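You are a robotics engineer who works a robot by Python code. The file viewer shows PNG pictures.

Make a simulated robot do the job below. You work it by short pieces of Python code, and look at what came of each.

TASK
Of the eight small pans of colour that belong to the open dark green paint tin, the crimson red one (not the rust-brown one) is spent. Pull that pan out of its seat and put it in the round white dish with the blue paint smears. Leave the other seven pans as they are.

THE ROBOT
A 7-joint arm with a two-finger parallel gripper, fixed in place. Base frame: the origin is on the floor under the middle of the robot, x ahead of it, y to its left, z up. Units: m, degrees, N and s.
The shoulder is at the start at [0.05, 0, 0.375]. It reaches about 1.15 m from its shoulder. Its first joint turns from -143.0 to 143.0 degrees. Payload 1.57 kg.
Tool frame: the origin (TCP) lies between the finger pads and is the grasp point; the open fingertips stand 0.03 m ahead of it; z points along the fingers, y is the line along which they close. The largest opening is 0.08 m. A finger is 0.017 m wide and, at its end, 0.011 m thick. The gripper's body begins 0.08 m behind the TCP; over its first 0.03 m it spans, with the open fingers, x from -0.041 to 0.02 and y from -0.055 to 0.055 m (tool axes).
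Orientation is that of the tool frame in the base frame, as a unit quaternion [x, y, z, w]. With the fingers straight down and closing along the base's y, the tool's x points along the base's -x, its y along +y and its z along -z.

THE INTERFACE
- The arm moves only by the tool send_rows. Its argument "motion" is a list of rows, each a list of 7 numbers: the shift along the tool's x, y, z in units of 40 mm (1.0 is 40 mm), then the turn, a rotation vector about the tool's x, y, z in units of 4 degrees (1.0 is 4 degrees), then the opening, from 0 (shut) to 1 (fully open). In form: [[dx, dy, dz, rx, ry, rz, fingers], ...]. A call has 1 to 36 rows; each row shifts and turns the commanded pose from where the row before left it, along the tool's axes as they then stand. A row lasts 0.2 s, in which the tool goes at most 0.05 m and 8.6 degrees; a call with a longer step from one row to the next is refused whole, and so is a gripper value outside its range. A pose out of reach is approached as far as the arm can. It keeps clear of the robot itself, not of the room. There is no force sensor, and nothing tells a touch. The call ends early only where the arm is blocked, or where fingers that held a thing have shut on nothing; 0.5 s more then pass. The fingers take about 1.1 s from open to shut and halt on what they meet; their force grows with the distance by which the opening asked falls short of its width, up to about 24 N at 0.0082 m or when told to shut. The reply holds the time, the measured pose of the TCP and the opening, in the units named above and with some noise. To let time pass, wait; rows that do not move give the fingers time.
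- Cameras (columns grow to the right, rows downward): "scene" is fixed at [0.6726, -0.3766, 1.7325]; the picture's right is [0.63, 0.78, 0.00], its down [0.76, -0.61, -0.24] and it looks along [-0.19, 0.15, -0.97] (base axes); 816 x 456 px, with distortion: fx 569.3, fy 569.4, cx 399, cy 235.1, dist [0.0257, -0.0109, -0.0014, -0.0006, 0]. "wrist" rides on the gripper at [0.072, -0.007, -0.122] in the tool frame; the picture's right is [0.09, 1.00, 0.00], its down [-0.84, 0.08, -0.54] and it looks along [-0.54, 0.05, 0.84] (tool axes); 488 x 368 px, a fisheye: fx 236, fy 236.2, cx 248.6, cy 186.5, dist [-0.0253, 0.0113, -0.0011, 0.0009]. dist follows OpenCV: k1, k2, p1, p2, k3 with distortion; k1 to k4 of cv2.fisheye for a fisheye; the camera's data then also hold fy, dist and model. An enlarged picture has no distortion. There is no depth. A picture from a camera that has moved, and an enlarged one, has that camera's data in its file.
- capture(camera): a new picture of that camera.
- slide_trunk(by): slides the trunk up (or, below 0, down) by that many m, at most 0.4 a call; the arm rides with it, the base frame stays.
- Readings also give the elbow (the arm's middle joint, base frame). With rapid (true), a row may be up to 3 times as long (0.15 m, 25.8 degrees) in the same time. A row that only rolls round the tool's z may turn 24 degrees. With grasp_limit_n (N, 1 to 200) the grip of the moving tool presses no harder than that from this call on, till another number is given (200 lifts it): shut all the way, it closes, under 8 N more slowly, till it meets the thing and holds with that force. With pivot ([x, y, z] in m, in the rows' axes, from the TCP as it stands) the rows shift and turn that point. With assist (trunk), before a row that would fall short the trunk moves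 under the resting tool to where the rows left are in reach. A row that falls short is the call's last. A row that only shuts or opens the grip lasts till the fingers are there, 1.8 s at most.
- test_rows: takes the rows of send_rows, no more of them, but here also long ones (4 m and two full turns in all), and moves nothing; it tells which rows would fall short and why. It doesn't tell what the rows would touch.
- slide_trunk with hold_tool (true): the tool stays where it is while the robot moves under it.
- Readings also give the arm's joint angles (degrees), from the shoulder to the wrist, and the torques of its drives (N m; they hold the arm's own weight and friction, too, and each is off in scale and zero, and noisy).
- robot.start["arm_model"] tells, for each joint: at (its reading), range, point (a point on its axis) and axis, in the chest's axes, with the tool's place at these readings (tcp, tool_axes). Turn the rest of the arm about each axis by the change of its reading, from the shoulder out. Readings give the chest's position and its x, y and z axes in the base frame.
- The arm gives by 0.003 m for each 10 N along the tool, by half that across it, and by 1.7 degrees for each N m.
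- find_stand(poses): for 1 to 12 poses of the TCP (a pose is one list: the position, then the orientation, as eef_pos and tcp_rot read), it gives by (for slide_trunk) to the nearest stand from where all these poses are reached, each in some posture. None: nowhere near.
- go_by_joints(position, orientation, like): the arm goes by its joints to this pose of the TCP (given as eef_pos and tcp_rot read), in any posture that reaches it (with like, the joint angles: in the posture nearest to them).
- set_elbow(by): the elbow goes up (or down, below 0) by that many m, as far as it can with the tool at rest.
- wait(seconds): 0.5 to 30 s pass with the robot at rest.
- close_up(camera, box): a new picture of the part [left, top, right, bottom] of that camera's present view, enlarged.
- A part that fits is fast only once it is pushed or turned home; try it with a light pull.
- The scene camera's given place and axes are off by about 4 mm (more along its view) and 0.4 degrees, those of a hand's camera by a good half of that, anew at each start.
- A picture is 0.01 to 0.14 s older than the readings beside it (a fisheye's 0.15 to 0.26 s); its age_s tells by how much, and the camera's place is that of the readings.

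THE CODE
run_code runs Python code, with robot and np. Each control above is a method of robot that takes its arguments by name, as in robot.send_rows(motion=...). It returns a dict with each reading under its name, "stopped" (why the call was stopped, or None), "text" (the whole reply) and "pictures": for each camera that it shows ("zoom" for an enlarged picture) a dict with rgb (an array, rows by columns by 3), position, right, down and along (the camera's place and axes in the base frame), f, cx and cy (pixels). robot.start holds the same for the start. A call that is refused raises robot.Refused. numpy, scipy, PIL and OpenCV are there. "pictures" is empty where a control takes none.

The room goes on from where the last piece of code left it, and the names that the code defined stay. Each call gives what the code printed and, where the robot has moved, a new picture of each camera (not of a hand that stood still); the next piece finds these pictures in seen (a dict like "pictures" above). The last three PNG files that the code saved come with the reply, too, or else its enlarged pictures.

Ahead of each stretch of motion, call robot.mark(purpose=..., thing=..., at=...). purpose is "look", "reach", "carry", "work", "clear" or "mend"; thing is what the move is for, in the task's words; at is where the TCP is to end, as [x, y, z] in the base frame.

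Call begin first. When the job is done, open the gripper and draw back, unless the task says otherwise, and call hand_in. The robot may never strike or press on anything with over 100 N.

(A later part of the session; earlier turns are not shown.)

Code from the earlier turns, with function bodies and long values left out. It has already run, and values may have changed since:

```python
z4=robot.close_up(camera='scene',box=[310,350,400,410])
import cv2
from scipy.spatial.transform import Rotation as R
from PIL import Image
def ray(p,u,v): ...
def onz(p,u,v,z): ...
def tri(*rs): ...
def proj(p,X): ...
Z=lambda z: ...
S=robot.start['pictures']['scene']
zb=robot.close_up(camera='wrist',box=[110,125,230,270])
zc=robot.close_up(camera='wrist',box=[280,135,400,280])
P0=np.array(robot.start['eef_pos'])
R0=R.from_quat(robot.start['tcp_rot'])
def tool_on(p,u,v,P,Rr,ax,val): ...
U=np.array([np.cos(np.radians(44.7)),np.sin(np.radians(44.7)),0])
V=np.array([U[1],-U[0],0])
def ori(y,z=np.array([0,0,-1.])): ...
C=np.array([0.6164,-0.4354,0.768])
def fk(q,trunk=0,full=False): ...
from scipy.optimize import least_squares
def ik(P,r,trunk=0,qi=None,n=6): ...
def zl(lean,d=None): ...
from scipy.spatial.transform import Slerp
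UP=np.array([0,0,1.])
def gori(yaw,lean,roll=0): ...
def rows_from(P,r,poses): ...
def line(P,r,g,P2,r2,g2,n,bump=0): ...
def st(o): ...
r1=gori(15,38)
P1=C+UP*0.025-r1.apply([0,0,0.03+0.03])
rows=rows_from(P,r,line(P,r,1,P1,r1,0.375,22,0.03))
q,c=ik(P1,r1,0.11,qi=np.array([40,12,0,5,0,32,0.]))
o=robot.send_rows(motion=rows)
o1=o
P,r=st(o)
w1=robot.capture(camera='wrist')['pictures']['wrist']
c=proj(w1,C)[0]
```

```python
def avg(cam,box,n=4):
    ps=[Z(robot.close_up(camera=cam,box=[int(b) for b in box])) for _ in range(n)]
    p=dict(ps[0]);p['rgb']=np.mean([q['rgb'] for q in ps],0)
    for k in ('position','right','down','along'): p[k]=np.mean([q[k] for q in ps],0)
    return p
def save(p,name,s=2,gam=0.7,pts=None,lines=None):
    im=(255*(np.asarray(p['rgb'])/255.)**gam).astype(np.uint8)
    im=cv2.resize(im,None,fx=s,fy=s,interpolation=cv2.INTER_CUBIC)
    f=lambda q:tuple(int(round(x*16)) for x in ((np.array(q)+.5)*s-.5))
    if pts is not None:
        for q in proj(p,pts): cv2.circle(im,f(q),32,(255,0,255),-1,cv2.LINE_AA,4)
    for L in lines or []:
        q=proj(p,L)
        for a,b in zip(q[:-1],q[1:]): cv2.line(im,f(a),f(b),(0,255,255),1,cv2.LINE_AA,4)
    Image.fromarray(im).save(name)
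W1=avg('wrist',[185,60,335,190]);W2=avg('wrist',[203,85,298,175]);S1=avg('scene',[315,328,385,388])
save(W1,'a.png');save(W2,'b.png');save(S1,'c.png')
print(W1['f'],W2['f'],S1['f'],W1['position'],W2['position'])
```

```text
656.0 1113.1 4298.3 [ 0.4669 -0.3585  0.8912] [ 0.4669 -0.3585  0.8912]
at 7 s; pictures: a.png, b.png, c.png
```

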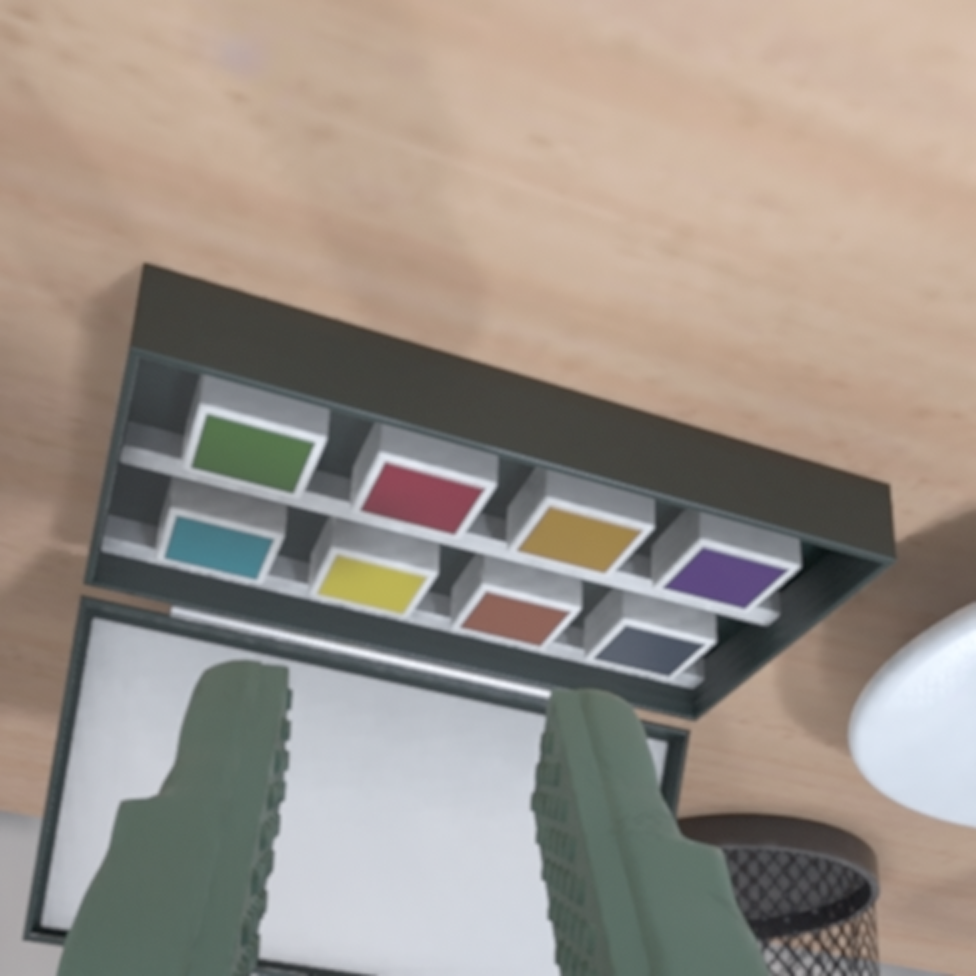

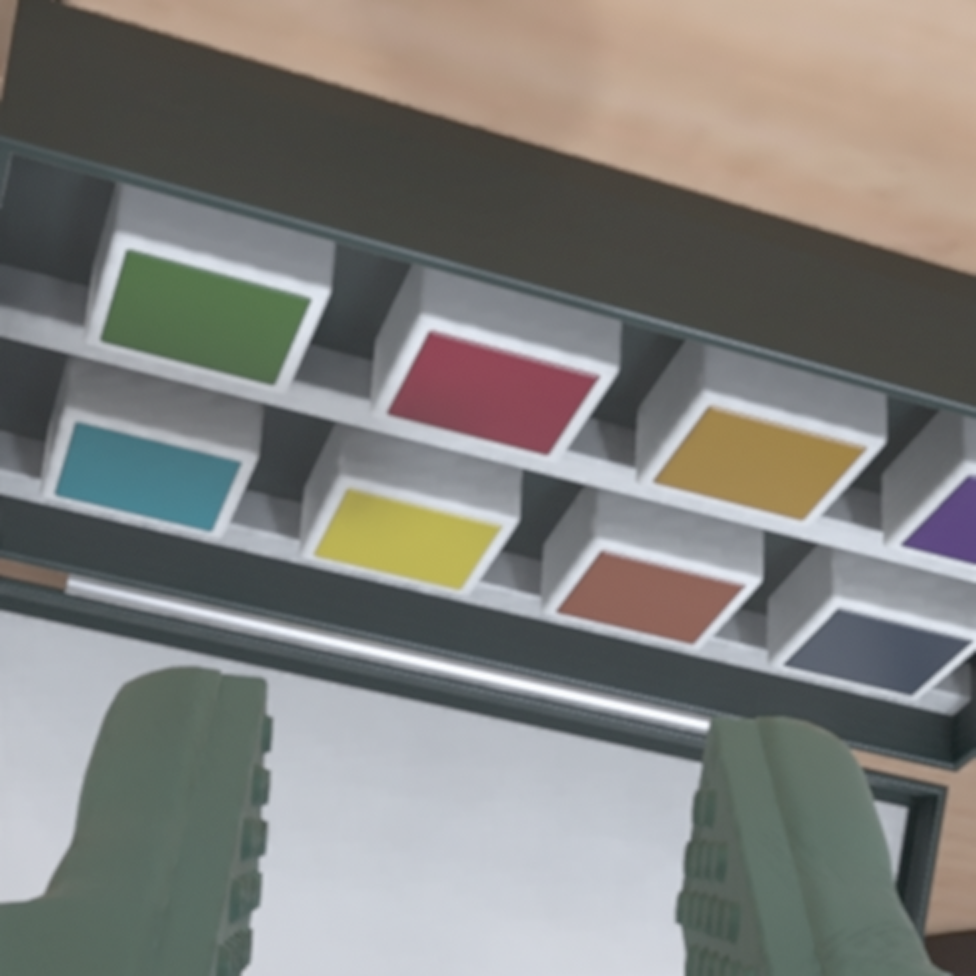

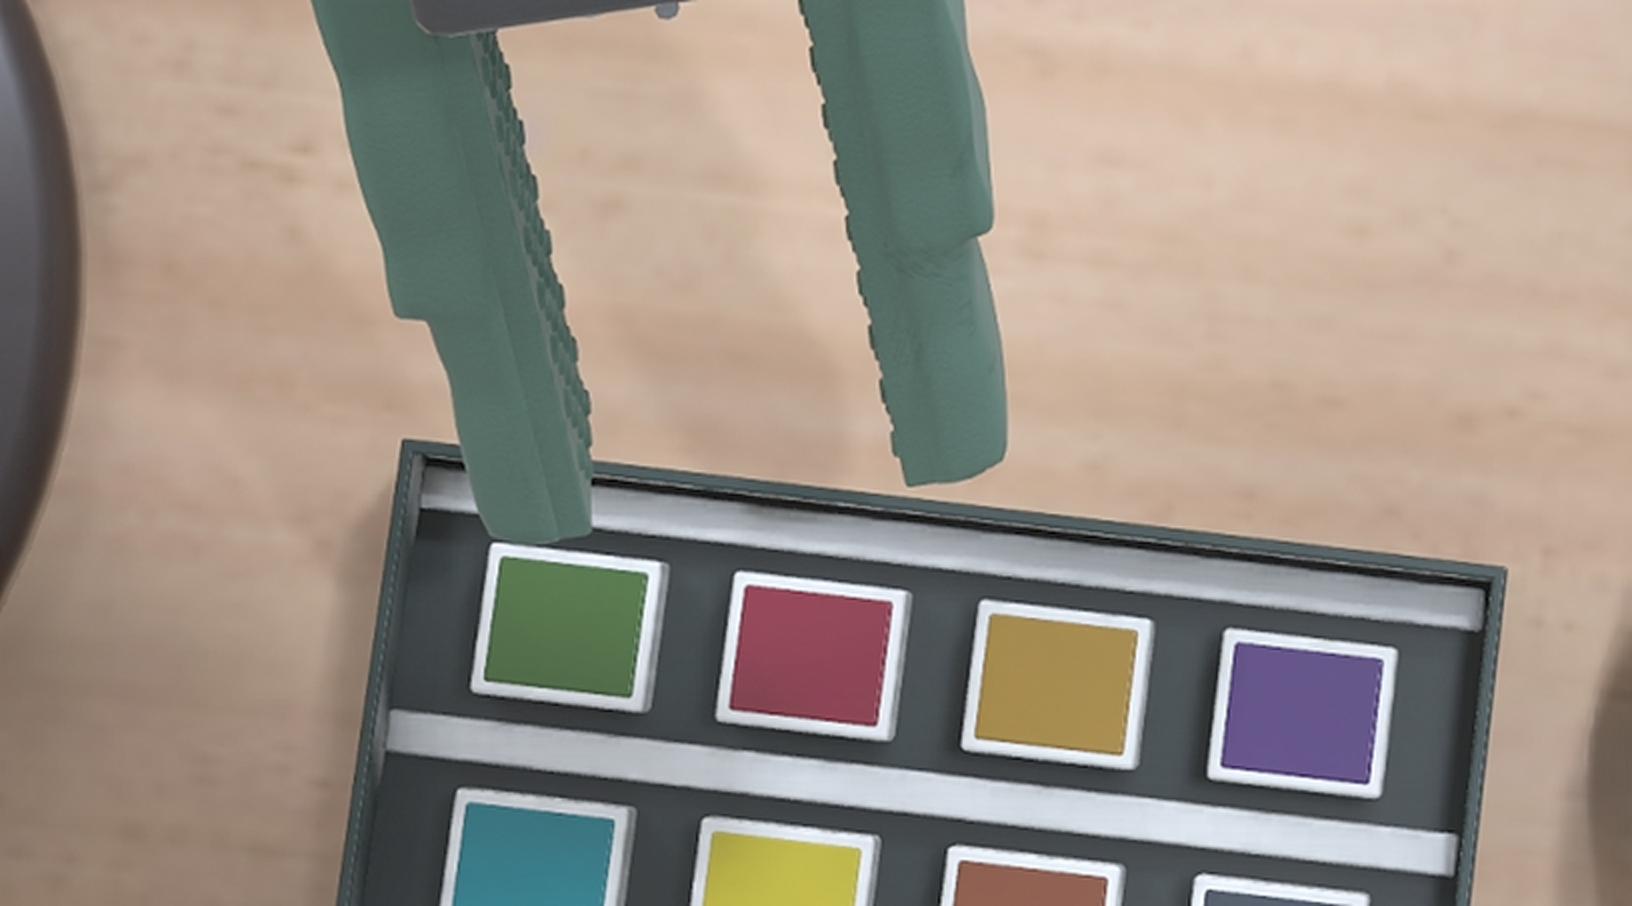

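```python
h=lambda q:((q[0]+.5)/2-.5,(q[1]+.5)/2-.5)
B=np.stack([U,V,UP],1)
loc=lambda X:((X-C)@B*1000).round(1)
pairs={'rimFL':((131,346),(403,439)),'rimFR':((896,559),(1507,567)),
'gFL':((199,401),(491,542)),'gFR':((327,436),(663,562)),'gBR':((296,498),(645,712)),'gBL':((183,467),(471,692)),
'cFL':((378,450),(736,571)),'cFR':((497,485),(908,591)),'cBR':((457,539),(890,741)),'cBL':((352,511),(716,721)),
'oFL':((545,498),(981,599)),'oFR':((654,530),(1152,619)),'oBR':((606,578),(1135,769)),'oBL':((508,552),(961,749)),
'pFL':((699,540),(1225,628)),'pFR':((801,570),(1397,648)),'pBR':((746,613),(1380,798)),'pBL':((653,589),(1206,778)),
'railFL':((122,449),(391,709)),'railBL':((119,462),(386,750)),'railFR':((779,616),(1457,834)),'railBR':((769,626),(1452,875))}
for k,(a,b) in pairs.items():
    X,e=tri(ray(W1,*h(a)),ray(S1,*h(b)));print(k,loc(X),e)
for k,a,b in (('rimBL',(85,584),(123,344)),('rimBR',(695,720),(686,410))):
    X,e=tri(ray(W1,*h(a)),ray(Z(z4),*b));print(k,loc(X),e)
for k,a in (('rimFL',(145,263)),('rimFR',(890,485))):
    X,_=tri(ray(W1,*h(pairs[k][0])),ray(S1,*h(pairs[k][1])))
    Y,e=tri(ray(W1,*h(a)),(X,UP));print('bottom',loc(Y),e)
P,r=st(o1)
print('wrist fingers')
for q in [(265,679),(222,673),(185,667),(150,673),(120,690),(100,725),(80,810),(270,735),(711,718),(758,718),(790,717),(825,728),(855,755),(875,810),(696,800)]:
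    print(q,tool_on(W2,*h(q),P,r,0,0.0075)*1000)
print('scene fingers')
for q in [(590,535),(557,541),(520,542),(492,535),(480,510),(460,440),(907,486),(940,483),(975,477),(1003,460),(1007,430),(1000,350),(893,440),(870,340)]:
    print(q,tool_on(S1,*h(q),P,r,0,-0.0075)*1000)
```

```text
rimFL [-47.5 -17.7   2.5] [0.0001, 0.0001]
rimFR [ 73.2 -16.9   0.6] [0.0014, 0.0014]
gFL [-36.8  -7.8  -0. ] [0.0003, 0.0003]
gFR [-18.1  -7.7  -0.2] [0.0006, 0.0006]
gBR [-18.2   8.4  -0.5] [0.0009, 0.0009]
gBL [-36.5   8.2  -0.5] [0.0001, 0.0001]
cFL [-10.2  -7.6  -0.4] [0.0008, 0.0008]
cFR [ 8.7 -7.5 -0.1] [0.0009, 0.0009]
cBR [ 8.6  8.5 -0.8] [0.0011, 0.0011]
cBL [-9.8  8.3 -0.5] [0.0003, 0.0003]
oFL [16.6 -7.5 -0.2] [0.001, 0.001]
oFR [35.4 -7.3  0. ] [0.0012, 0.0012]
oBR [35.4  8.6 -0.9] [0.0012, 0.0012]
oBL [16.9  8.3 -0.5] [0.0006, 0.0006]
pFL [43.4 -7.3 -0.5] [0.0012, 0.0012]
pFR [62.4 -7.2 -0.2] [0.0012, 0.0012]
pBR [62.4  8.8 -1.2] [0.0012, 0.0012]
pBL [43.6  8.5 -0.8] [0.0008, 0.0008]
railFL [-45.4  11.   -3. ] [0.0002, 0.0002]
railBL [-45.4  15.4  -3.7] [0.0002, 0.0002]
railFR [71.1 11.6 -4.5] [0.0012, 0.0012]
railBR [71.4 15.8 -4.7] [0.0008, 0.0008]
rimBL [-47.1  43.9   1.6] [0.0001, 0.0001]
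rimBR [73.8 44.5  0.3] [0.0013, 0.0013]
bottom [-47.5 -17.7 -11.2] [0.0, 0.0]
bottom [ 72.7 -16.4 -13.3] [0.0007, 0.0007]
wrist fingers
(265, 679) [  7.5    -15.2842  22.8478]
(222, 673) [  7.5    -18.3367  23.2492]
(185, 667) [  7.5    -20.9846  23.7424]
(150, 673) [  7.5    -23.2555  22.1706]
(120, 690) [  7.5    -24.9094  18.8491]
(100, 725) [  7.5    -25.4599  12.9335]
(80, 810) [  7.5    -24.9586   0.3813]
(270, 735) [  7.5    -14.2519  13.6262]
(711, 718) [ 7.5    16.3368 22.7439]
(758, 718) [ 7.5    19.7862 23.4603]
(790, 717) [ 7.5    22.1764 24.1311]
(825, 728) [ 7.5    24.5175 22.7115]
(855, 755) [ 7.5    26.0497 18.4952]
(875, 810) [ 7.5    26.1148  9.9199]
(696, 800) [ 7.5    14.0681  9.1459]
scene fingers
(590, 535) [ -7.5    -14.7902  26.7959]
(557, 541) [ -7.5    -18.2539  26.9456]
(520, 542) [ -7.5    -21.9884  26.2197]
(492, 535) [ -7.5    -24.6081  24.4635]
(480, 510) [ -7.5    -25.1519  20.302 ]
(460, 440) [ -7.5    -25.3129   9.0937]
(907, 486) [-7.5    18.3078 26.7063]
(940, 483) [-7.5    21.7135 27.0254]
(975, 477) [-7.5    25.3872 26.9233]
(1003, 460) [-7.5    28.5769 24.936 ]
(1007, 430) [-7.5    29.594  20.3661]
(1000, 350) [-7.5    30.5047  7.9093]
(893, 440) [-7.5    17.888  19.2213]
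(870, 340) [-7.5    17.7302  3.3879]
at 7 s; pictures: none, as the robot has not moved
```

```python
from scipy.optimize import differential_evolution
# local frame: (u, w=-v, z), mm, origin at the pan's top centre
def lori(yaw,lean,roll):
    Bl=np.stack([U,-V,UP],1); return Bl.T@gori(yaw,lean,roll).as_matrix()
obst=[((du,dw,-5),(9.5,8,5)) for du in (-27,0,27) for dw in (0,-26) if (du,dw)!=(0,0)]
obst+=[((13,17.1,-5),(61,0.7,6.6)),((13,13,-7),(59,2.3,3.5)),((13,-13,-7),(59,2.3,3.5))]
names=['green','teal','yellow','ochre','rust','wall','railF','railM']
OC=np.array([o_[0] for o_ in obst],float);OH=np.array([o_[1] for o_ in obst],float)
def sat(c,M,hs,OC,OH):
    A=np.r_[np.eye(3),M.T,np.cross(np.eye(3)[:,None],M.T[None]).reshape(9,3)]
    n=np.linalg.norm(A,axis=1);A=A[n>1e-6]/n[n>1e-6,None]
    return (np.abs((OC-c)@A.T)-OH@np.abs(A.T)-np.abs(A@M)@hs).max(1)
def evalg(x,T=11,c=0.6,Wd=8.5):
    yaw,lean,roll,s,d=x
    M=lori(yaw,lean,roll);X,Y,Zz=M.T
    n=np.cross(Y,[0,0,1.]);n/=np.linalg.norm(n)
    e=n*s+np.array([0,0,-d])      # middle of the lowest edges
    cor=[np.array([9.5,8,0]),np.array([-9.5,-8,0])]
    deps=[];cl=[]
    for sg,k in zip((1,-1),cor):
        q=(k-e)@M
        dep=min(-q[0]/(-X[2]),-q[2]/(-Zz[2]));deps.append(dep)
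        cen=e+Y*(q[1]+sg*(c+T/2))-X*Wd-Zz*17
        cl.append(sat(cen,M,np.array([Wd,T/2,17]),OC,OH))
    return np.array(deps),np.min(cl,0)
for lmin in (20,25,28,32,36,40):
  for T in (11,9.5):
    def f(x):
        dp,cl=evalg(x,T);return -dp.min()+10*max(0,-cl.min())
    s=differential_evolution(f,[(20,70),(lmin,60),(-6,6),(-4,4),(0,6)],seed=1,maxiter=60,tol=1e-3,polish=False)
    dp,cl=evalg(s.x,T);print(lmin,T,s.x.round(1),dp.round(1),dict(zip(names,cl.round(1).tolist())))
print([robot.capture(camera='wrist').get('width') for _ in range(2)])
P,r=st(o1)
for lean in (22,24,26,28,30,32):
    rg=gori(38,lean);E=np.array([0.0085,0,0.027])
    ps=[(C+UP*hh-rg.apply(E),rg,0.33) for hh in (0.006,-0.003,0.015,0.03)]
    print(lean,robot.test_rows(motion=rows_from(P,r,ps))['text'])
```

```text
20 11 [36.9 25.8  1.5 -0.7  2.8] [2.5 2.5] {'green': 1.6, 'teal': 0.8, 'yellow': 1.1, 'ochre': -0.0, 'rust': 14.0, 'wall': -0.0, 'railF': 1.1, 'railM': 0.0}
20 9.5 [38.9 30.6  0.7 -0.3  3.2] [3. 3.] {'green': 2.1, 'teal': 2.4, 'yellow': 1.3, 'ochre': 0.0, 'rust': 14.9, 'wall': 0.0, 'railF': 0.5, 'railM': 0.0}
25 11 [37.  25.3  1.6 -0.7  2.8] [2.5 2.5] {'green': 1.7, 'teal': 0.8, 'yellow': 1.0, 'ochre': 0.0, 'rust': 14.0, 'wall': 0.0, 'railF': 1.2, 'railM': 0.0}
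25 9.5 [38.8 30.7  0.7 -0.3  3.2] [3. 3.] {'green': 2.1, 'teal': 2.4, 'yellow': 1.3, 'ochre': 0.0, 'rust': 14.9, 'wall': 0.0, 'railF': 0.5, 'railM': 0.0}
28 11 [36.1 28.   1.5 -0.7  2.9] [2.3 2.4] {'green': 1.2, 'teal': 0.8, 'yellow': 1.6, 'ochre': 0.0, 'rust': 14.1, 'wall': 0.0, 'railF': 1.0, 'railM': 0.0}
28 9.5 [39.1 30.3  0.8 -0.2  3.2] [3.  3.1] {'green': 2.2, 'teal': 2.4, 'yellow': 1.2, 'ochre': 0.0, 'rust': 14.9, 'wall': 0.0, 'railF': 0.5, 'railM': 0.0}
32 11 [34.9 32.4  1.3 -0.7  3. ] [2.1 2.1] {'green': 0.5, 'teal': 0.7, 'yellow': 2.6, 'ochre': 0.1, 'rust': 14.2, 'wall': 0.0, 'railF': 0.9, 'railM': 0.0}
32 9.5 [38.3 32.   0.8 -0.3  3.2] [2.9 2.9] {'green': 1.8, 'teal': 2.4, 'yellow': 1.6, 'ochre': 0.1, 'rust': 15.0, 'wall': 0.0, 'railF': 0.5, 'railM': 0.0}
36 11 [34.3 36.1  1.4 -0.7  2.9] [1.8 1.8] {'green': 0.1, 'teal': 0.7, 'yellow': 3.3, 'ochre': 0.3, 'rust': 15.1, 'wall': 0.0, 'railF': 1.0, 'railM': 0.0}
36 9.5 [36.6 36.   0.4 -0.3  3.3] [2.6 2.6] {'green': 1.0, 'teal': 2.3, 'yellow': 2.6, 'ochre': 0.0, 'rust': 15.0, 'wall': 0.0, 'railF': 0.4, 'railM': 0.0}
40 11 [34.8 40.2  2.2 -0.6  2.6] [1.4 1.6] {'green': 0.1, 'teal': 1.0, 'yellow': 3.9, 'ochre': 1.2, 'rust': 16.9, 'wall': 0.0, 'railF': 1.6, 'railM': 0.0}
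40 9.5 [35.6 40.1  0.8 -0.4  3.2] [2.2 2.2] {'green': 0.3, 'teal': 2.2, 'yellow': 3.5, 'ochre': 0.4, 'rust': 16.4, 'wall': 0.0, 'railF': 0.6, 'railM': 0.0}
[None, None]
22 would fall short: row 4 (row 4: joint 6 at its end (1 is at the shoulder); short by 0.012 m and 0.0 degrees; no clear posture reaches the last pose from here; it does with the tool turned by [-14.0, 2.0, -6.0] degrees about the base axes; with assist the robot looks for a place from which the rows are in reach)
24 every row is in reach
26 every row is in reach
28 every row is in reach
30 every row is in reach
32 every row is in reach
at 7 s; pictures: scene, wrist
```

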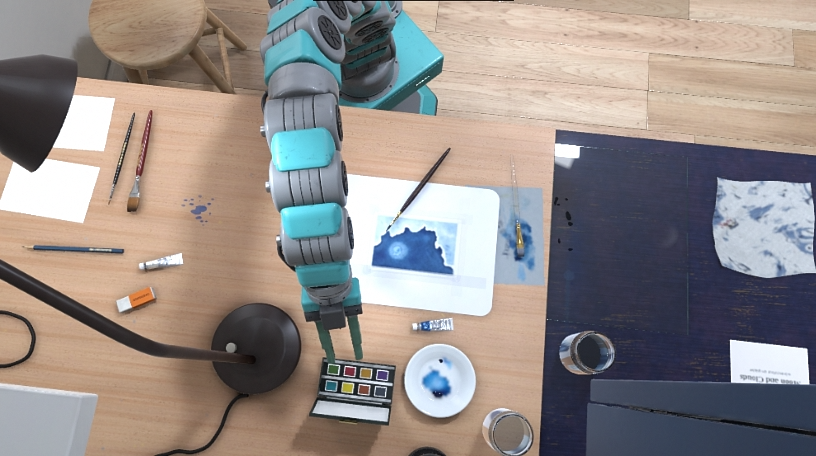

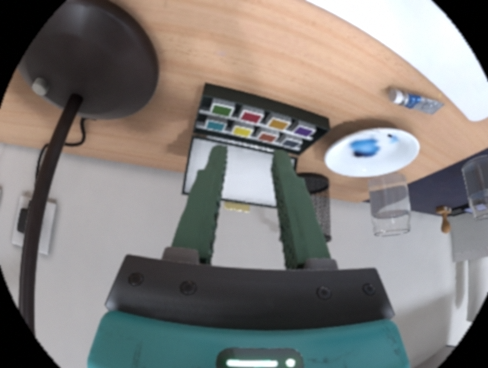

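```python
CAMP=np.array([0.072,-0.007,-0.122])
w0=robot.start['pictures']['wrist']
CT=R0.inv().apply(w0['position']-P0);CM=R0.inv().as_matrix()@np.stack([w0['right'],w0['down'],w0['along']],1)
P,r=st(o1);print(CT,r.inv().apply(W1['position']-P));print(CM,r.inv().as_matrix()@np.stack([W1['right'],W1['down'],W1['along']],1))
print(o1['eef_pos'],o1['tcp_rot'])
poses=[(P0,R0,0.08),(P,r,0.0309)]
obs=[] # (pic, pose index, camera, pixel, feature, sigma px)
pc={'g':-27,'c':0,'o':27,'p':54}
def panf(k): return ('pan',pc[k[0]]+(9.5 if k[2]=='R' else -9.5),8 if k[1]=='B' else -8)
for k,(a,b) in pairs.items():
    if k.startswith('rail'):continue
    f=('rim',k[3:]) if k.startswith('rim') else panf(k)
    obs+=[(W1,1,'w',h(a),f,0.8),(S1,1,'s',h(b),f,0.8)]
for k,a,b in (('BL',(85,584),(123,344)),('BR',(695,720),(686,410))):
    obs+=[(W1,1,'w',h(a),('rim',k),0.8),(Z(z4),1,'s',b,('rim',k),1)]
obs+=[(W1,1,'w',h((145,263)),('bot','FL'),0.8),(W1,1,'w',h((890,485)),('bot','FR'),0.8)]
for q,sg,kind in (((265,679),-1,'pad'),((711,718),1,'pad'),((222,673),-1,'seam'),((758,718),1,'seam')): obs.append((W2,1,'w',h(q),(kind,1,sg),1.2))
for q,sg,kind in (((590,535),-1,'pad'),((907,486),1,'pad'),((557,541),-1,'seam'),((940,483),1,'seam')): obs.append((S1,1,'s',h(q),(kind,-1,sg),1.5))
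obs+=[(Z(zb),0,'w',(346,81),('pad',1,-1),1.2),(Z(zc),0,'w',(105,77),('pad',1,1),1.2),(Z(zb),0,'w',(348,140),('pad',-1,-1),2.5),(Z(zc),0,'w',(92,130),('pad',-1,1),2.5)]
def cam(x,p,i,c):
    p=dict(p)
    if c=='w':
        r=poses[i][1];dr=r*R.from_rotvec(np.radians(x[3:6]))*r.inv();dp=r.apply(x[0:3])/1000
    else: dr=R.from_rotvec(np.radians(x[9:12]));dp=x[6:9]/1000
    p['position']=p['position']+dp
    for k in ('right','down','along'):p[k]=dr.apply(p[k])
    return p
def tinpt(x,l): return C+x[12:15]/1000+R.from_euler('z',x[15],degrees=True).apply(np.array(l,float)@B.T/1000)
def feat(x,f,i):
    if f[0]=='pan': return tinpt(x,[f[1],f[2],0])
    if f[0] in('rim','bot'): return tinpt(x,[13.5+(1 if f[1][1]=='R' else -1)*(61+x[16]),13+(1 if f[1][0]=='B' else -1)*(31+x[17]),x[18] if f[0]=='rim' else x[19]])
    P,r,w=poses[i]
    y=w*500+(x[20] if f[0]=='pad' else x[21])
    return P+r.apply(np.array([f[1]*(7.8+x[22]),f[2]*y,27+x[23]])/1000)
def res(x):
    out=[]
    for p,i,c,q,f,s in obs:
        cm=cam(x,p,i,c);X=feat(x,f,i);dh=x[24+3*i:27+3*i]/1000
        if c=='w': cm['position']=cm['position']+dh
        if f[0] in('pad','seam'): X=X+dh
        out+=list((proj(cm,X)[0]-q)/s)
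    return np.r_[out,x[0:3]/2.5,x[3:6]/.25,x[6:9]/[4,4,8],x[9:12]/.4,x[22]/.5,x[23]/2,x[24:]/.5]
def ba():
    s=least_squares(res,np.zeros(24+3*len(poses)),loss='soft_l1');print('cost',s.cost,len(s.fun));print(s.x.round(2));return s
sol=ba();X=sol.x
print('pan centre',tinpt(X,[0,0,0]))
print('lamp foot',tri(ray(w1,76,98),ray(S,252,358)))
```

```text
[ 0.0712 -0.0067 -0.1222] [ 0.0704 -0.007  -0.1232]
[[ 0.0913 -0.8369 -0.5397]
 [ 0.9958  0.0779  0.0476]
 [ 0.0022 -0.5419  0.8405]] [[ 0.0926 -0.8374 -0.5388]
 [ 0.9957  0.0775  0.0508]
 [-0.0009 -0.5412  0.8408]]
[0.5837, -0.4187, 0.8371] [0.247, 0.913, -0.085, 0.313]
cost 27.525803900339163 128
[  2.97  -0.59  -2.02   0.12   0.06  -0.01   0.22   1.37  -2.92  -0.21
   0.03   0.1   -0.24  -2.49  -4.     0.18  -0.1   -0.17   1.94 -12.28
   1.1    4.48  -0.06   1.07  -0.     0.     0.    -0.    -0.02   0.01]
pan centre [ 0.6162 -0.4379  0.764 ]
lamp foot (array([ 0.502 , -0.545 ,  0.7809]), [0.0017, 0.0017])
at 7 s; pictures: none, as the robot has not moved
```

```python
E=np.array([0.0085,0,0.0281])
rg=gori(37.5+X[15],27,1.3)
PC=tinpt(X,[0,0,0])
Yg=rg.apply([0,1,0]);Ng=np.cross(Yg,UP);Ng/=np.linalg.norm(Ng)
Pg=PC-0.0006*Ng-0.0029*UP-rg.apply(E)
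P2=Pg+UP*0.010
P,r=st(o1)
robot.mark(purpose='reach',thing='crimson red pan',at=[float(x) for x in Pg])
rows=rows_from(P,r,line(P,r,0.3225,P2,rg,0.3225,8))
o=robot.send_rows(motion=rows);o2=o;print(o['text'])
P,r=st(o);print(P-P2,np.degrees((r*rg.inv()).as_rotvec()))
W3=avg('wrist',[160,75,350,245]);W4=avg('wrist',[205,100,295,185]);S2=avg('scene',[315,338,385,398])
save(W3,'a.png');save(W4,'b.png');save(S2,'c.png')
```

```text
clock: 9.4
eef_pos: [0.6113, -0.4371, 0.8021]
tcp_rot: [0.066, 0.97, -0.004, 0.234]
width: 0.0259
joint angles: [13.8, 16.8, 16.5, -1.2, -3.6, 35.9, -38.4]
joint torques: [-0.4, -16.31, -6.88, -4.29, 0.86, -0.38, -0.01]
elbow: [0.3464, -0.2527, 0.9494]
joints allow a turn about the tool's z of: [210.0, -130.0]
trunk travel left (down, up): [-0.205, 0.005]
chest position: [0.0015, -0.0001, 0.5697]
chest axes: [[1.0, 0.0002, -0.0019], [-0.0002, 1.0, 0.001], [0.0019, -0.001, 1.0]]
[0.001  0.0007 0.0021] [ 0.0199 -0.042   0.157 ]
at 9 s; pictures: scene, wrist, a.png, b.png, c.png
```

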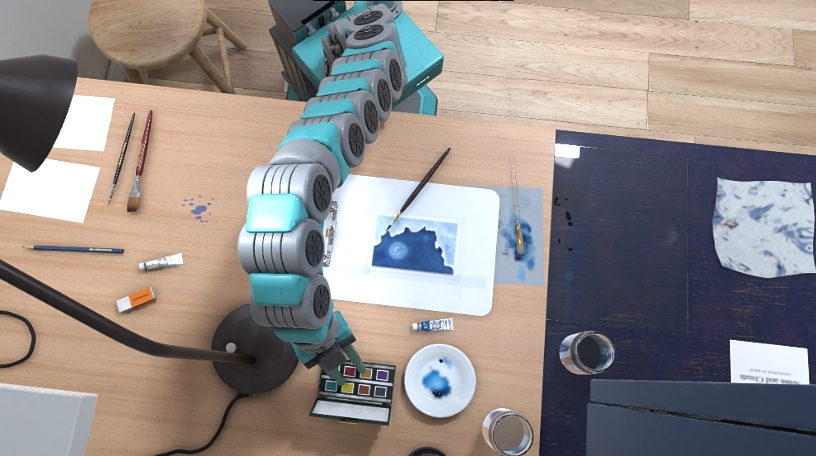

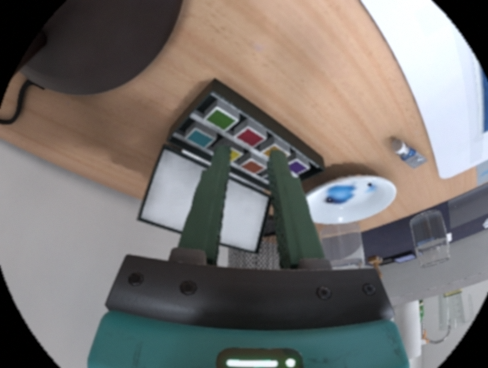

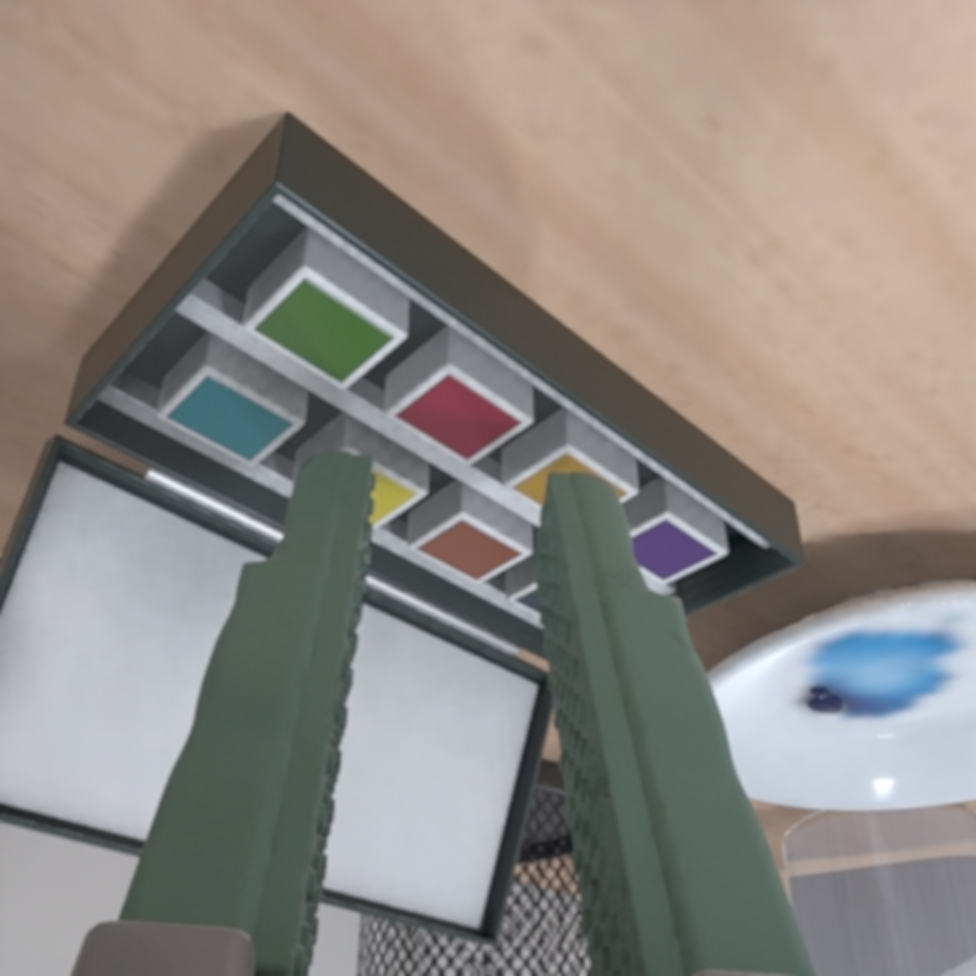

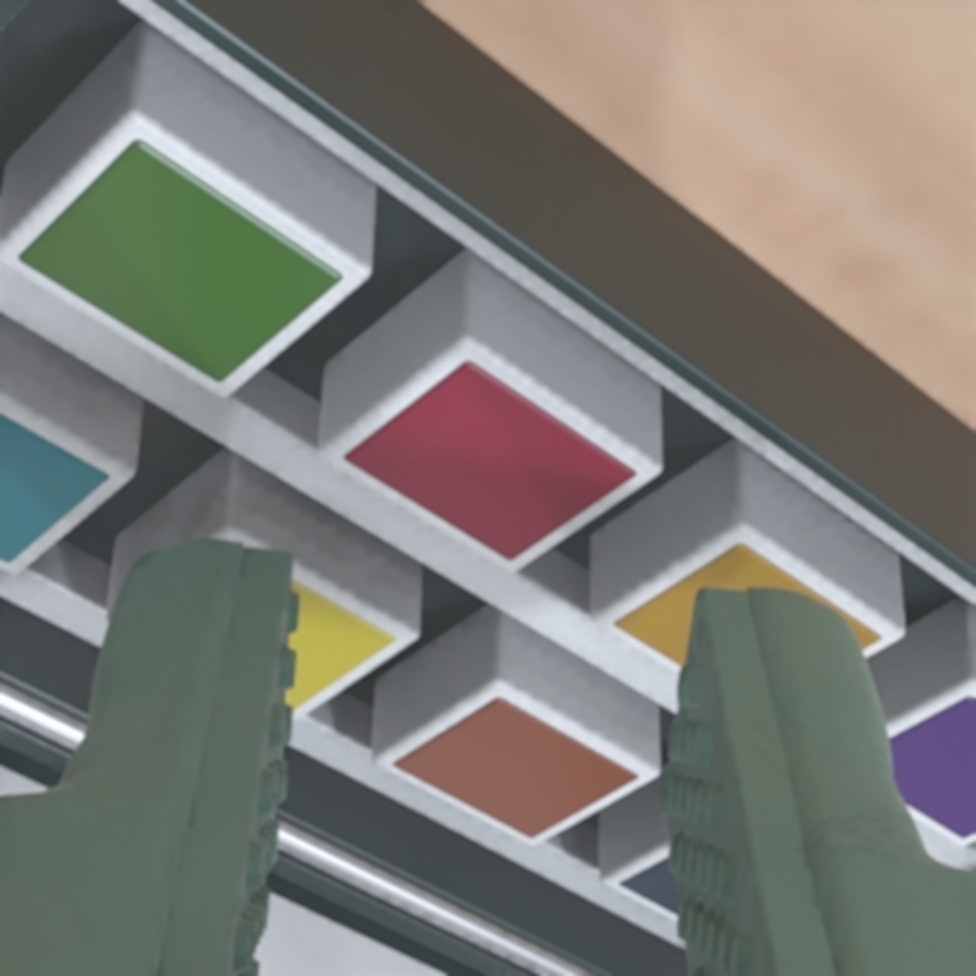

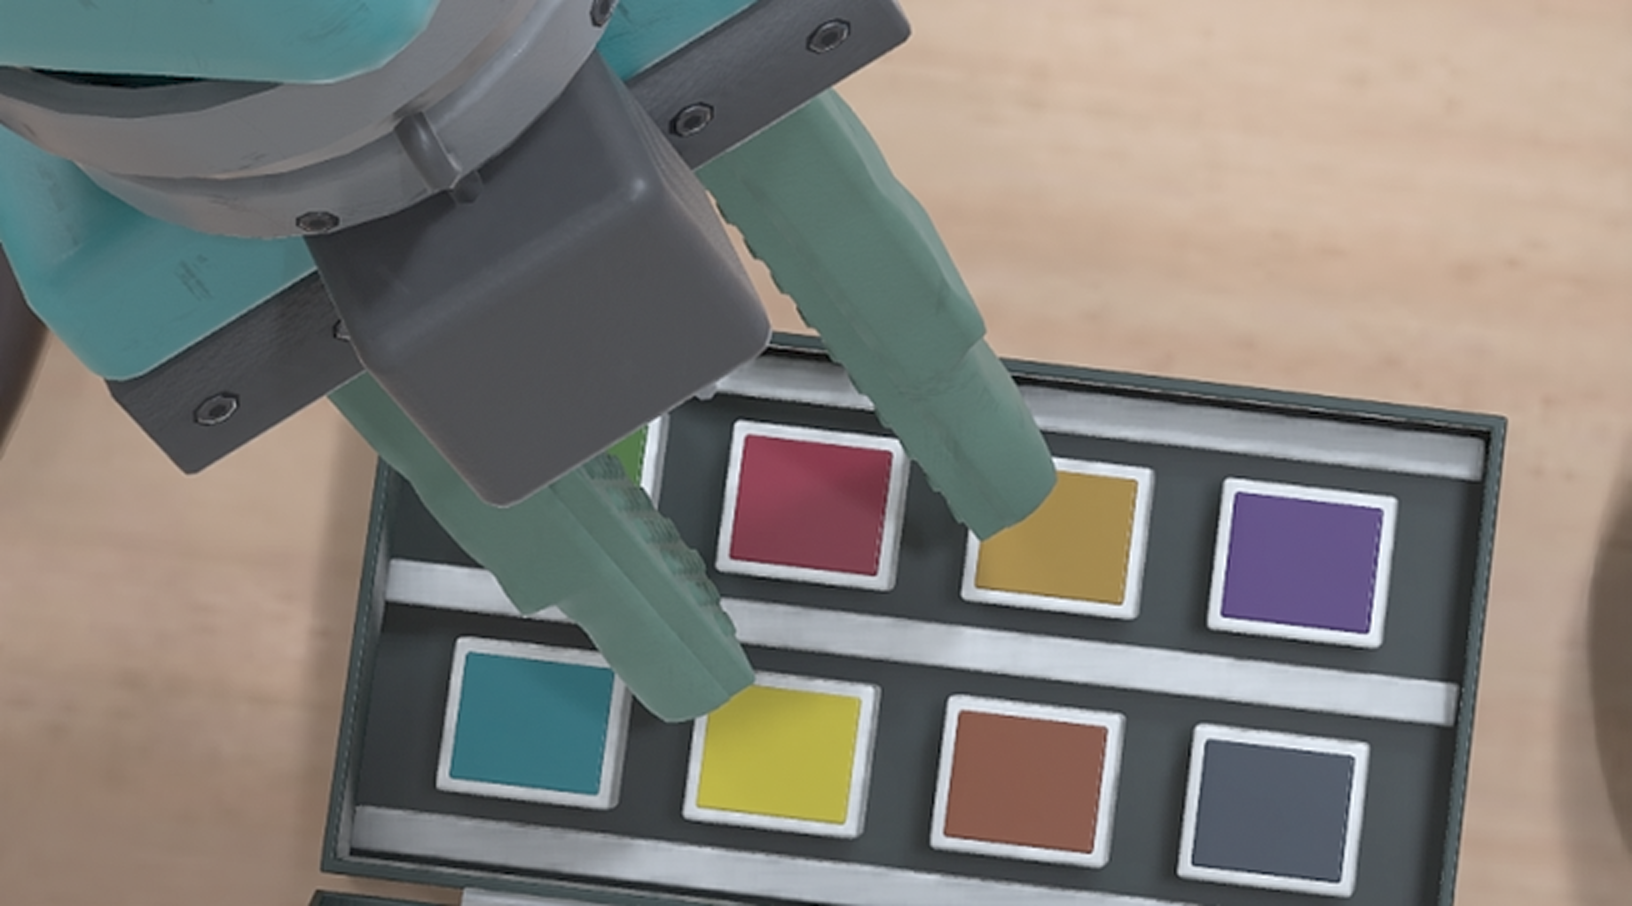

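```python
P,r=st(o2)
poses.append((P,r,0.0259))
def pf(col,row,k): return ('pan',27*col+(9.5 if k[1]=='R' else -9.5),26*row+(8 if k[0]=='B' else -8))
for q,f in [((133,110),pf(-1,0,'FL')),((373,271),pf(-1,0,'FR')),((225,399),pf(-1,0,'BR')),((467,336),pf(0,0,'FL')),((665,470),pf(0,0,'FR')),((511,574),pf(0,0,'BR')),((319,451),pf(0,0,'BL')),
 ((743,523),pf(1,0,'FL')),((907,633),pf(1,0,'FR')),((589,617),pf(1,0,'BL')),((498,678),pf(1,1,'FL')),((662,773),pf(1,1,'FR')),((533,850),pf(1,1,'BR')),((371,760),pf(1,1,'BL')),((421,634),pf(0,1,'FR')),((139,473),pf(-1,1,'FR')),
 ((291,552),('pad',1,-1)),((700,589),('pad',1,1)),((246,547),('seam',1,-1)),((748,589),('seam',1,1))]:
    obs.append((W4,2,'w',h(q),f,1.2))
for q,f in [((277,179),('rim','FL')),((803,562),('rim','FR')),((66,422),('rim','BL')),((287,111),('bot','FL')),((795,502),('bot','FR')),((81,359),('bot','BL')),((729,551),pf(2,0,'FR')),((668,511),pf(2,0,'FL')),((157,413),pf(-1,1,'BL')),((205,364),pf(-1,1,'FL'))]:
    obs.append((W3,2,'w',h(q),f,0.8))
for q,f in [((754,681),('pad',-1,-1)),((983,541),('pad',-1,1)),((725,702),('seam',-1,-1)),((1012,526),('seam',-1,1)),((320,871),('rim','BL')),((1507,417),('rim','FR')),
 ((950,694),pf(1,1,'FL')),((1122,713),pf(1,1,'FR')),((1105,868),pf(1,1,'BR')),((929,848),pf(1,1,'BL')),((457,636),pf(-1,1,'FL')),((436,790),pf(-1,1,'BL')),((877,684),pf(0,1,'FR'))]:
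    obs.append((S2,2,'s',h(q),f,1.2))
sol=ba();X=sol.x
def rel(x,Xw): return (R.from_euler('z',-x[15],degrees=True).apply(Xw-tinpt(x,[0,0,0]))@B*1000)
Ee=np.array([0.0085,0,0.027+X[23]/1000])
e=P+X[30:33]/1000+r.apply(Ee)
print('edge mid rel. pan (u,v,z)',rel(X,e),' along Y,N',(e-tinpt(X,[0,0,0]))@Yg*1000,(e-tinpt(X,[0,0,0]))@Ng*1000, Ng,Yg)
J=sol.jac;cov=np.linalg.inv(J.T@J)
def g(x): 
    d=P+x[30:33]/1000+r.apply([(7.8+x[22])/1000,0,0.027+x[23]/1000])-tinpt(x,[0,0,0]);return np.array([d@Yg,d@Ng,d[2]])*1000
G=np.stack([(g(X+1e-3*np.eye(len(X))[i])-g(X))/1e-3 for i in range(len(X))],1);print(g(X),np.sqrt(np.diag(G@cov@G.T)))
for q in [(178,309),(100,397),(276,199)]: print(q)
for a,b in (((178,309),(386,600)),((99,397),(352,846))):
    Y,e_=tri(ray(cam(X,W3,2,'w'),*h(a)),ray(cam(X,S2,2,'s'),*h(b)));print('rail',rel(X,Y),e_)
def fbox(P,r,w,T=0.011):
    L=[]
    for sg in(1,-1):
        zt=Ee[2]
        L.append(P+r.apply([[.0085,sg*w/2,zt],[.0085,sg*(w/2+T),zt],[-.0085,sg*(w/2+T),zt],[-.0085,sg*w/2,zt],[.0085,sg*w/2,zt]]))
    return L
pans=[np.array([tinpt(X,[27*c+a,26*rw+b,0]) for a,b in((-9.5,-8),(9.5,-8),(9.5,8),(-9.5,8),(-9.5,-8))]) for c in(-1,0,1) for rw in (0,1)]
dh=X[30:33]/1000
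cw=cam(X,W4,2,'w');cw['position']=cw['position']+dh
save(cw,'b.png',lines=pans+fbox(P+dh,r,0.0259));save(cam(X,S2,2,'s'),'c.png',lines=pans+fbox(P+dh,r,0.0259))
```

```text
cost 105.37876138390028 217
[  2.54   0.8   -0.89   0.32   0.09  -0.03  -3.06  -2.41  -4.31  -0.01
  -0.25   0.18   1.35  -2.91  -5.61   0.24  -0.11  -0.15   1.85 -12.33
   1.06   4.58   0.2    2.34   0.    -0.     0.     0.25  -0.39  -0.71
  -0.2    0.46   0.8 ]
edge mid rel. pan (u,v,z) [ 0.5363 -1.7286 10.5142]  along Y,N 1.714729531824536 -1.0466093097806919 [ 0.9912 -0.1327  0.    ] [0.1326 0.9909 0.0227]
[ 1.7159 -0.6022 10.7409] [0.2111 0.4526 0.384 ]
(178, 309)
(100, 397)
(276, 199)
rail [-44.7653  14.9452  -3.9617] [0.0005, 0.0005]
rail [-44.7589  41.1006  -4.1115] [0.0004, 0.0004]
at 9 s; pictures: b.png, c.png
```

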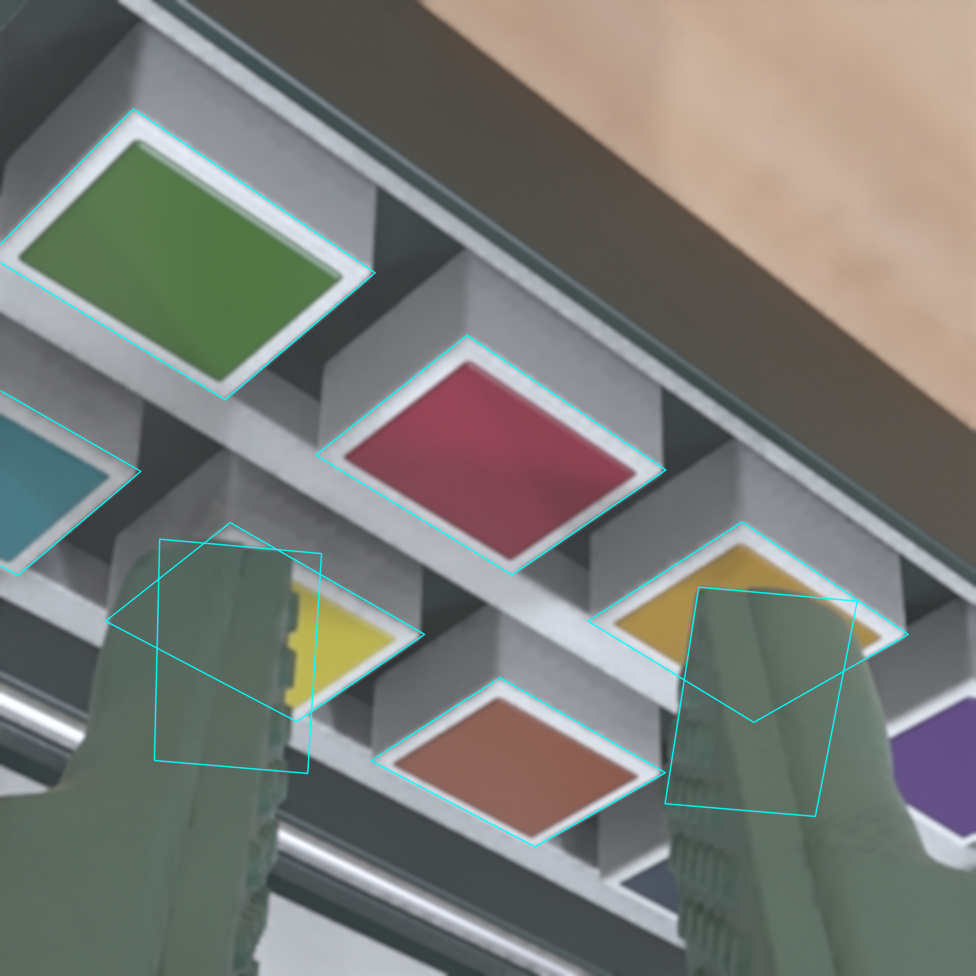

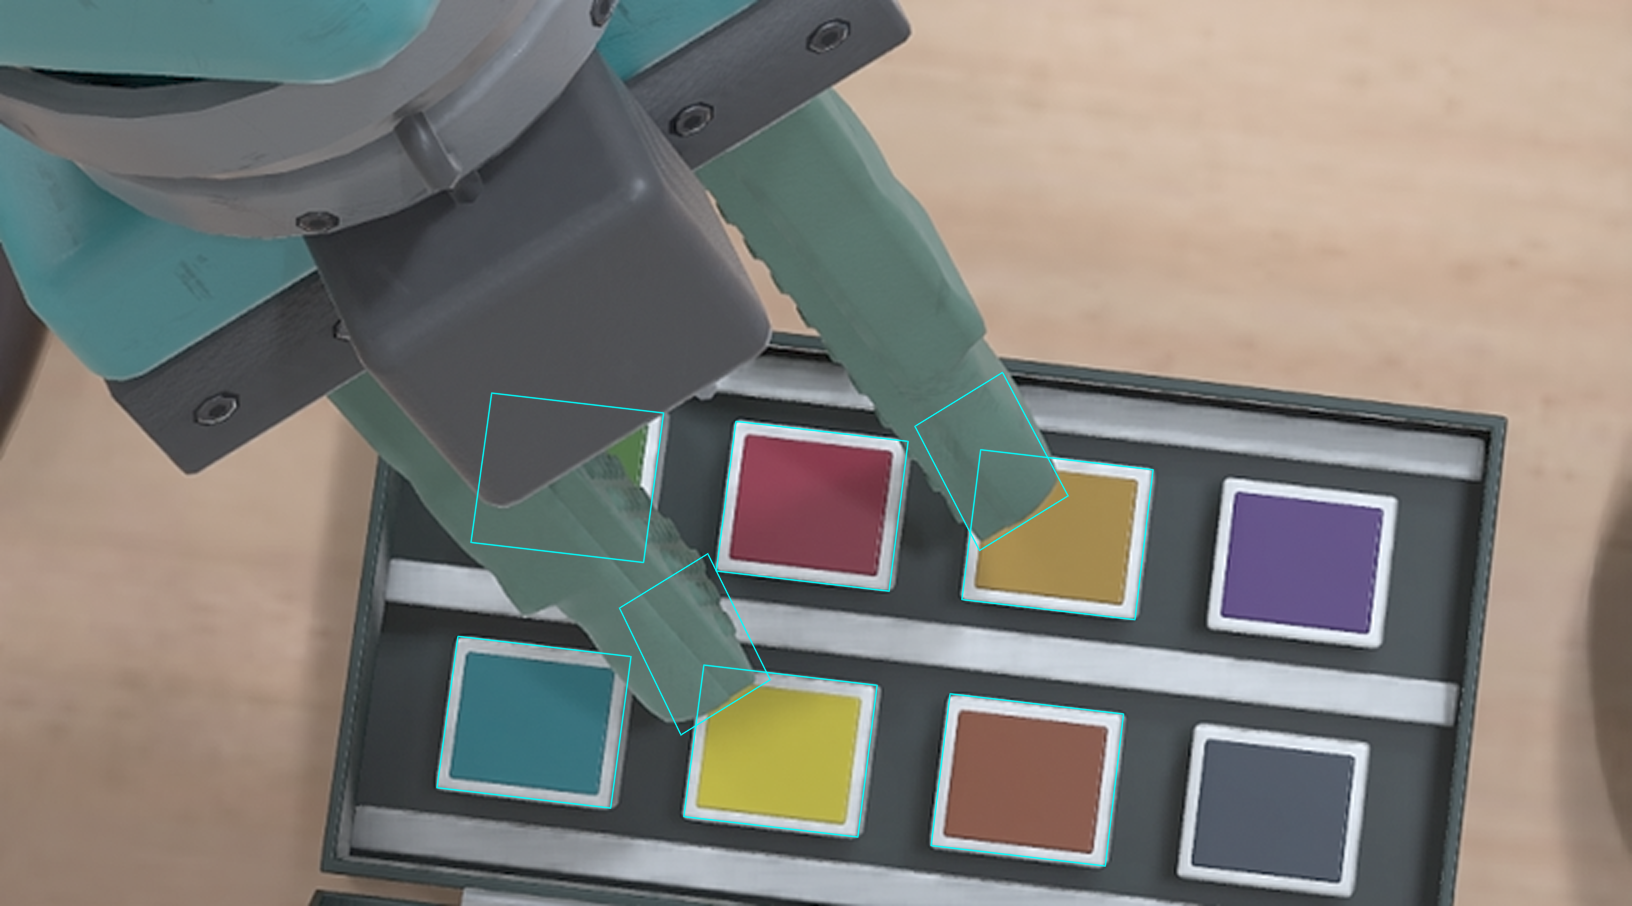

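```python
def hp(x,i):
    P,r,w=poses[i];k=24+7*i
    return P+x[k:k+3]/1000,R.from_rotvec(np.radians(x[k+3:k+6]))*r,w+x[k+6]/1000
def cam(x,p,i,c):
    p=dict(p)
    if c=='w':
        P,r,w=hp(x,i);M=(r*R.from_rotvec(np.radians(x[3:6]))*R.from_matrix(CM)).as_matrix()
        p['position']=P+r.apply(CAMP+x[0:3]/1000);p['right'],p['down'],p['along']=M.T
    else:
        dr=R.from_rotvec(np.radians(x[9:12]));p['position']=p['position']+x[6:9]/1000
        for k in ('right','down','along'):p[k]=dr.apply(p[k])
    return p
def feat(x,f,i):
    if f[0]=='pan': return tinpt(x,[f[1],f[2],0])
    if f[0] in('rim','bot'): return tinpt(x,[13.5+(1 if f[1][1]=='R' else -1)*(61+x[16]),13+(1 if f[1][0]=='B' else -1)*(31+x[17]),x[18] if f[0]=='rim' else x[19]])
    P,r,w=hp(x,i)
    y=w*500+(x[20] if f[0]=='pad' else x[21])
    return P+r.apply(np.array([f[1]*(7.8+x[22]),f[2]*y,27+x[23]])/1000)
def res(x):
    out=[];cc={}
    for p,i,c,q,f,s in obs:
        if id(p) not in cc: cc[id(p)]=cam(x,p,i,c)
        out+=list((proj(cc[id(p)],feat(x,f,i))[0]-q)/s)
    return np.r_[out,x[0:3]/2.5,x[3:6]/.25,x[6:9]/[4,4,8],x[9:12]/.4,x[22]/.5,(x[23]-2)/2,x[24:]/np.tile([.7,.7,.7,.15,.15,.15,.5],len(poses))]
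def ba(x0=None):
    z=np.zeros(24+7*len(poses))
    if x0 is not None: z[:len(x0)]=x0
    s=least_squares(res,z,loss='soft_l1',max_nfev=60);print('cost',s.cost,len(s.fun));print(s.x.round(2));return s
sol=ba(X[:24]);X=sol.x
def report(i):
    cov=np.linalg.inv(sol.jac.T@sol.jac)
    def g(x):
        P,r,w=hp(x,i);d=P+r.apply([(7.8+x[22])/1000,0,0.027+x[23]/1000])-tinpt(x,[0,0,0]);return np.array([d@Yg,d@Ng,d[2]])*1000
    G=np.stack([(g(X+1e-3*np.eye(len(X))[k])-g(X))/1e-3 for k in range(len(X))],1);print('edge Y,N,z',g(X),np.sqrt(np.diag(G@cov@G.T)));return g(X)
gg=report(2)
Ee=np.array([0.0085,0,0.027+X[23]/1000])
def panl(): return [np.array([tinpt(X,[27*c+a,26*rw+b,0]) for a,b in((-9.5,-8),(9.5,-8),(9.5,8),(-9.5,8),(-9.5,-8))]) for c in(-1,0,1,2) for rw in (0,1)]
save(cam(X,W4,2,'w'),'b.png',lines=panl()+fbox(*hp(X,2)));save(cam(X,S2,2,'s'),'c.png',lines=panl()+fbox(*hp(X,2)))
```

```text
cost 45.29715625394827 229
[  1.68  -0.22  -1.9    0.07   0.09   0.02   2.04   0.44  -5.01  -0.18
   0.07   0.02   0.88  -2.78  -5.42   0.1   -0.1   -0.17   1.86 -12.32
   1.12   4.44   0.11   2.23   0.     0.    -0.    -0.    -0.    -0.
  -0.01   0.53   0.21  -0.15   0.02   0.02   0.04  -0.    -0.65  -0.23
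   0.19  -0.05   0.01  -0.03   0.01]
edge Y,N,z [ 0.8645 -0.4487 10.0793] [0.0846 0.439  0.3789]
at 9 s; pictures: b.png, c.png
```

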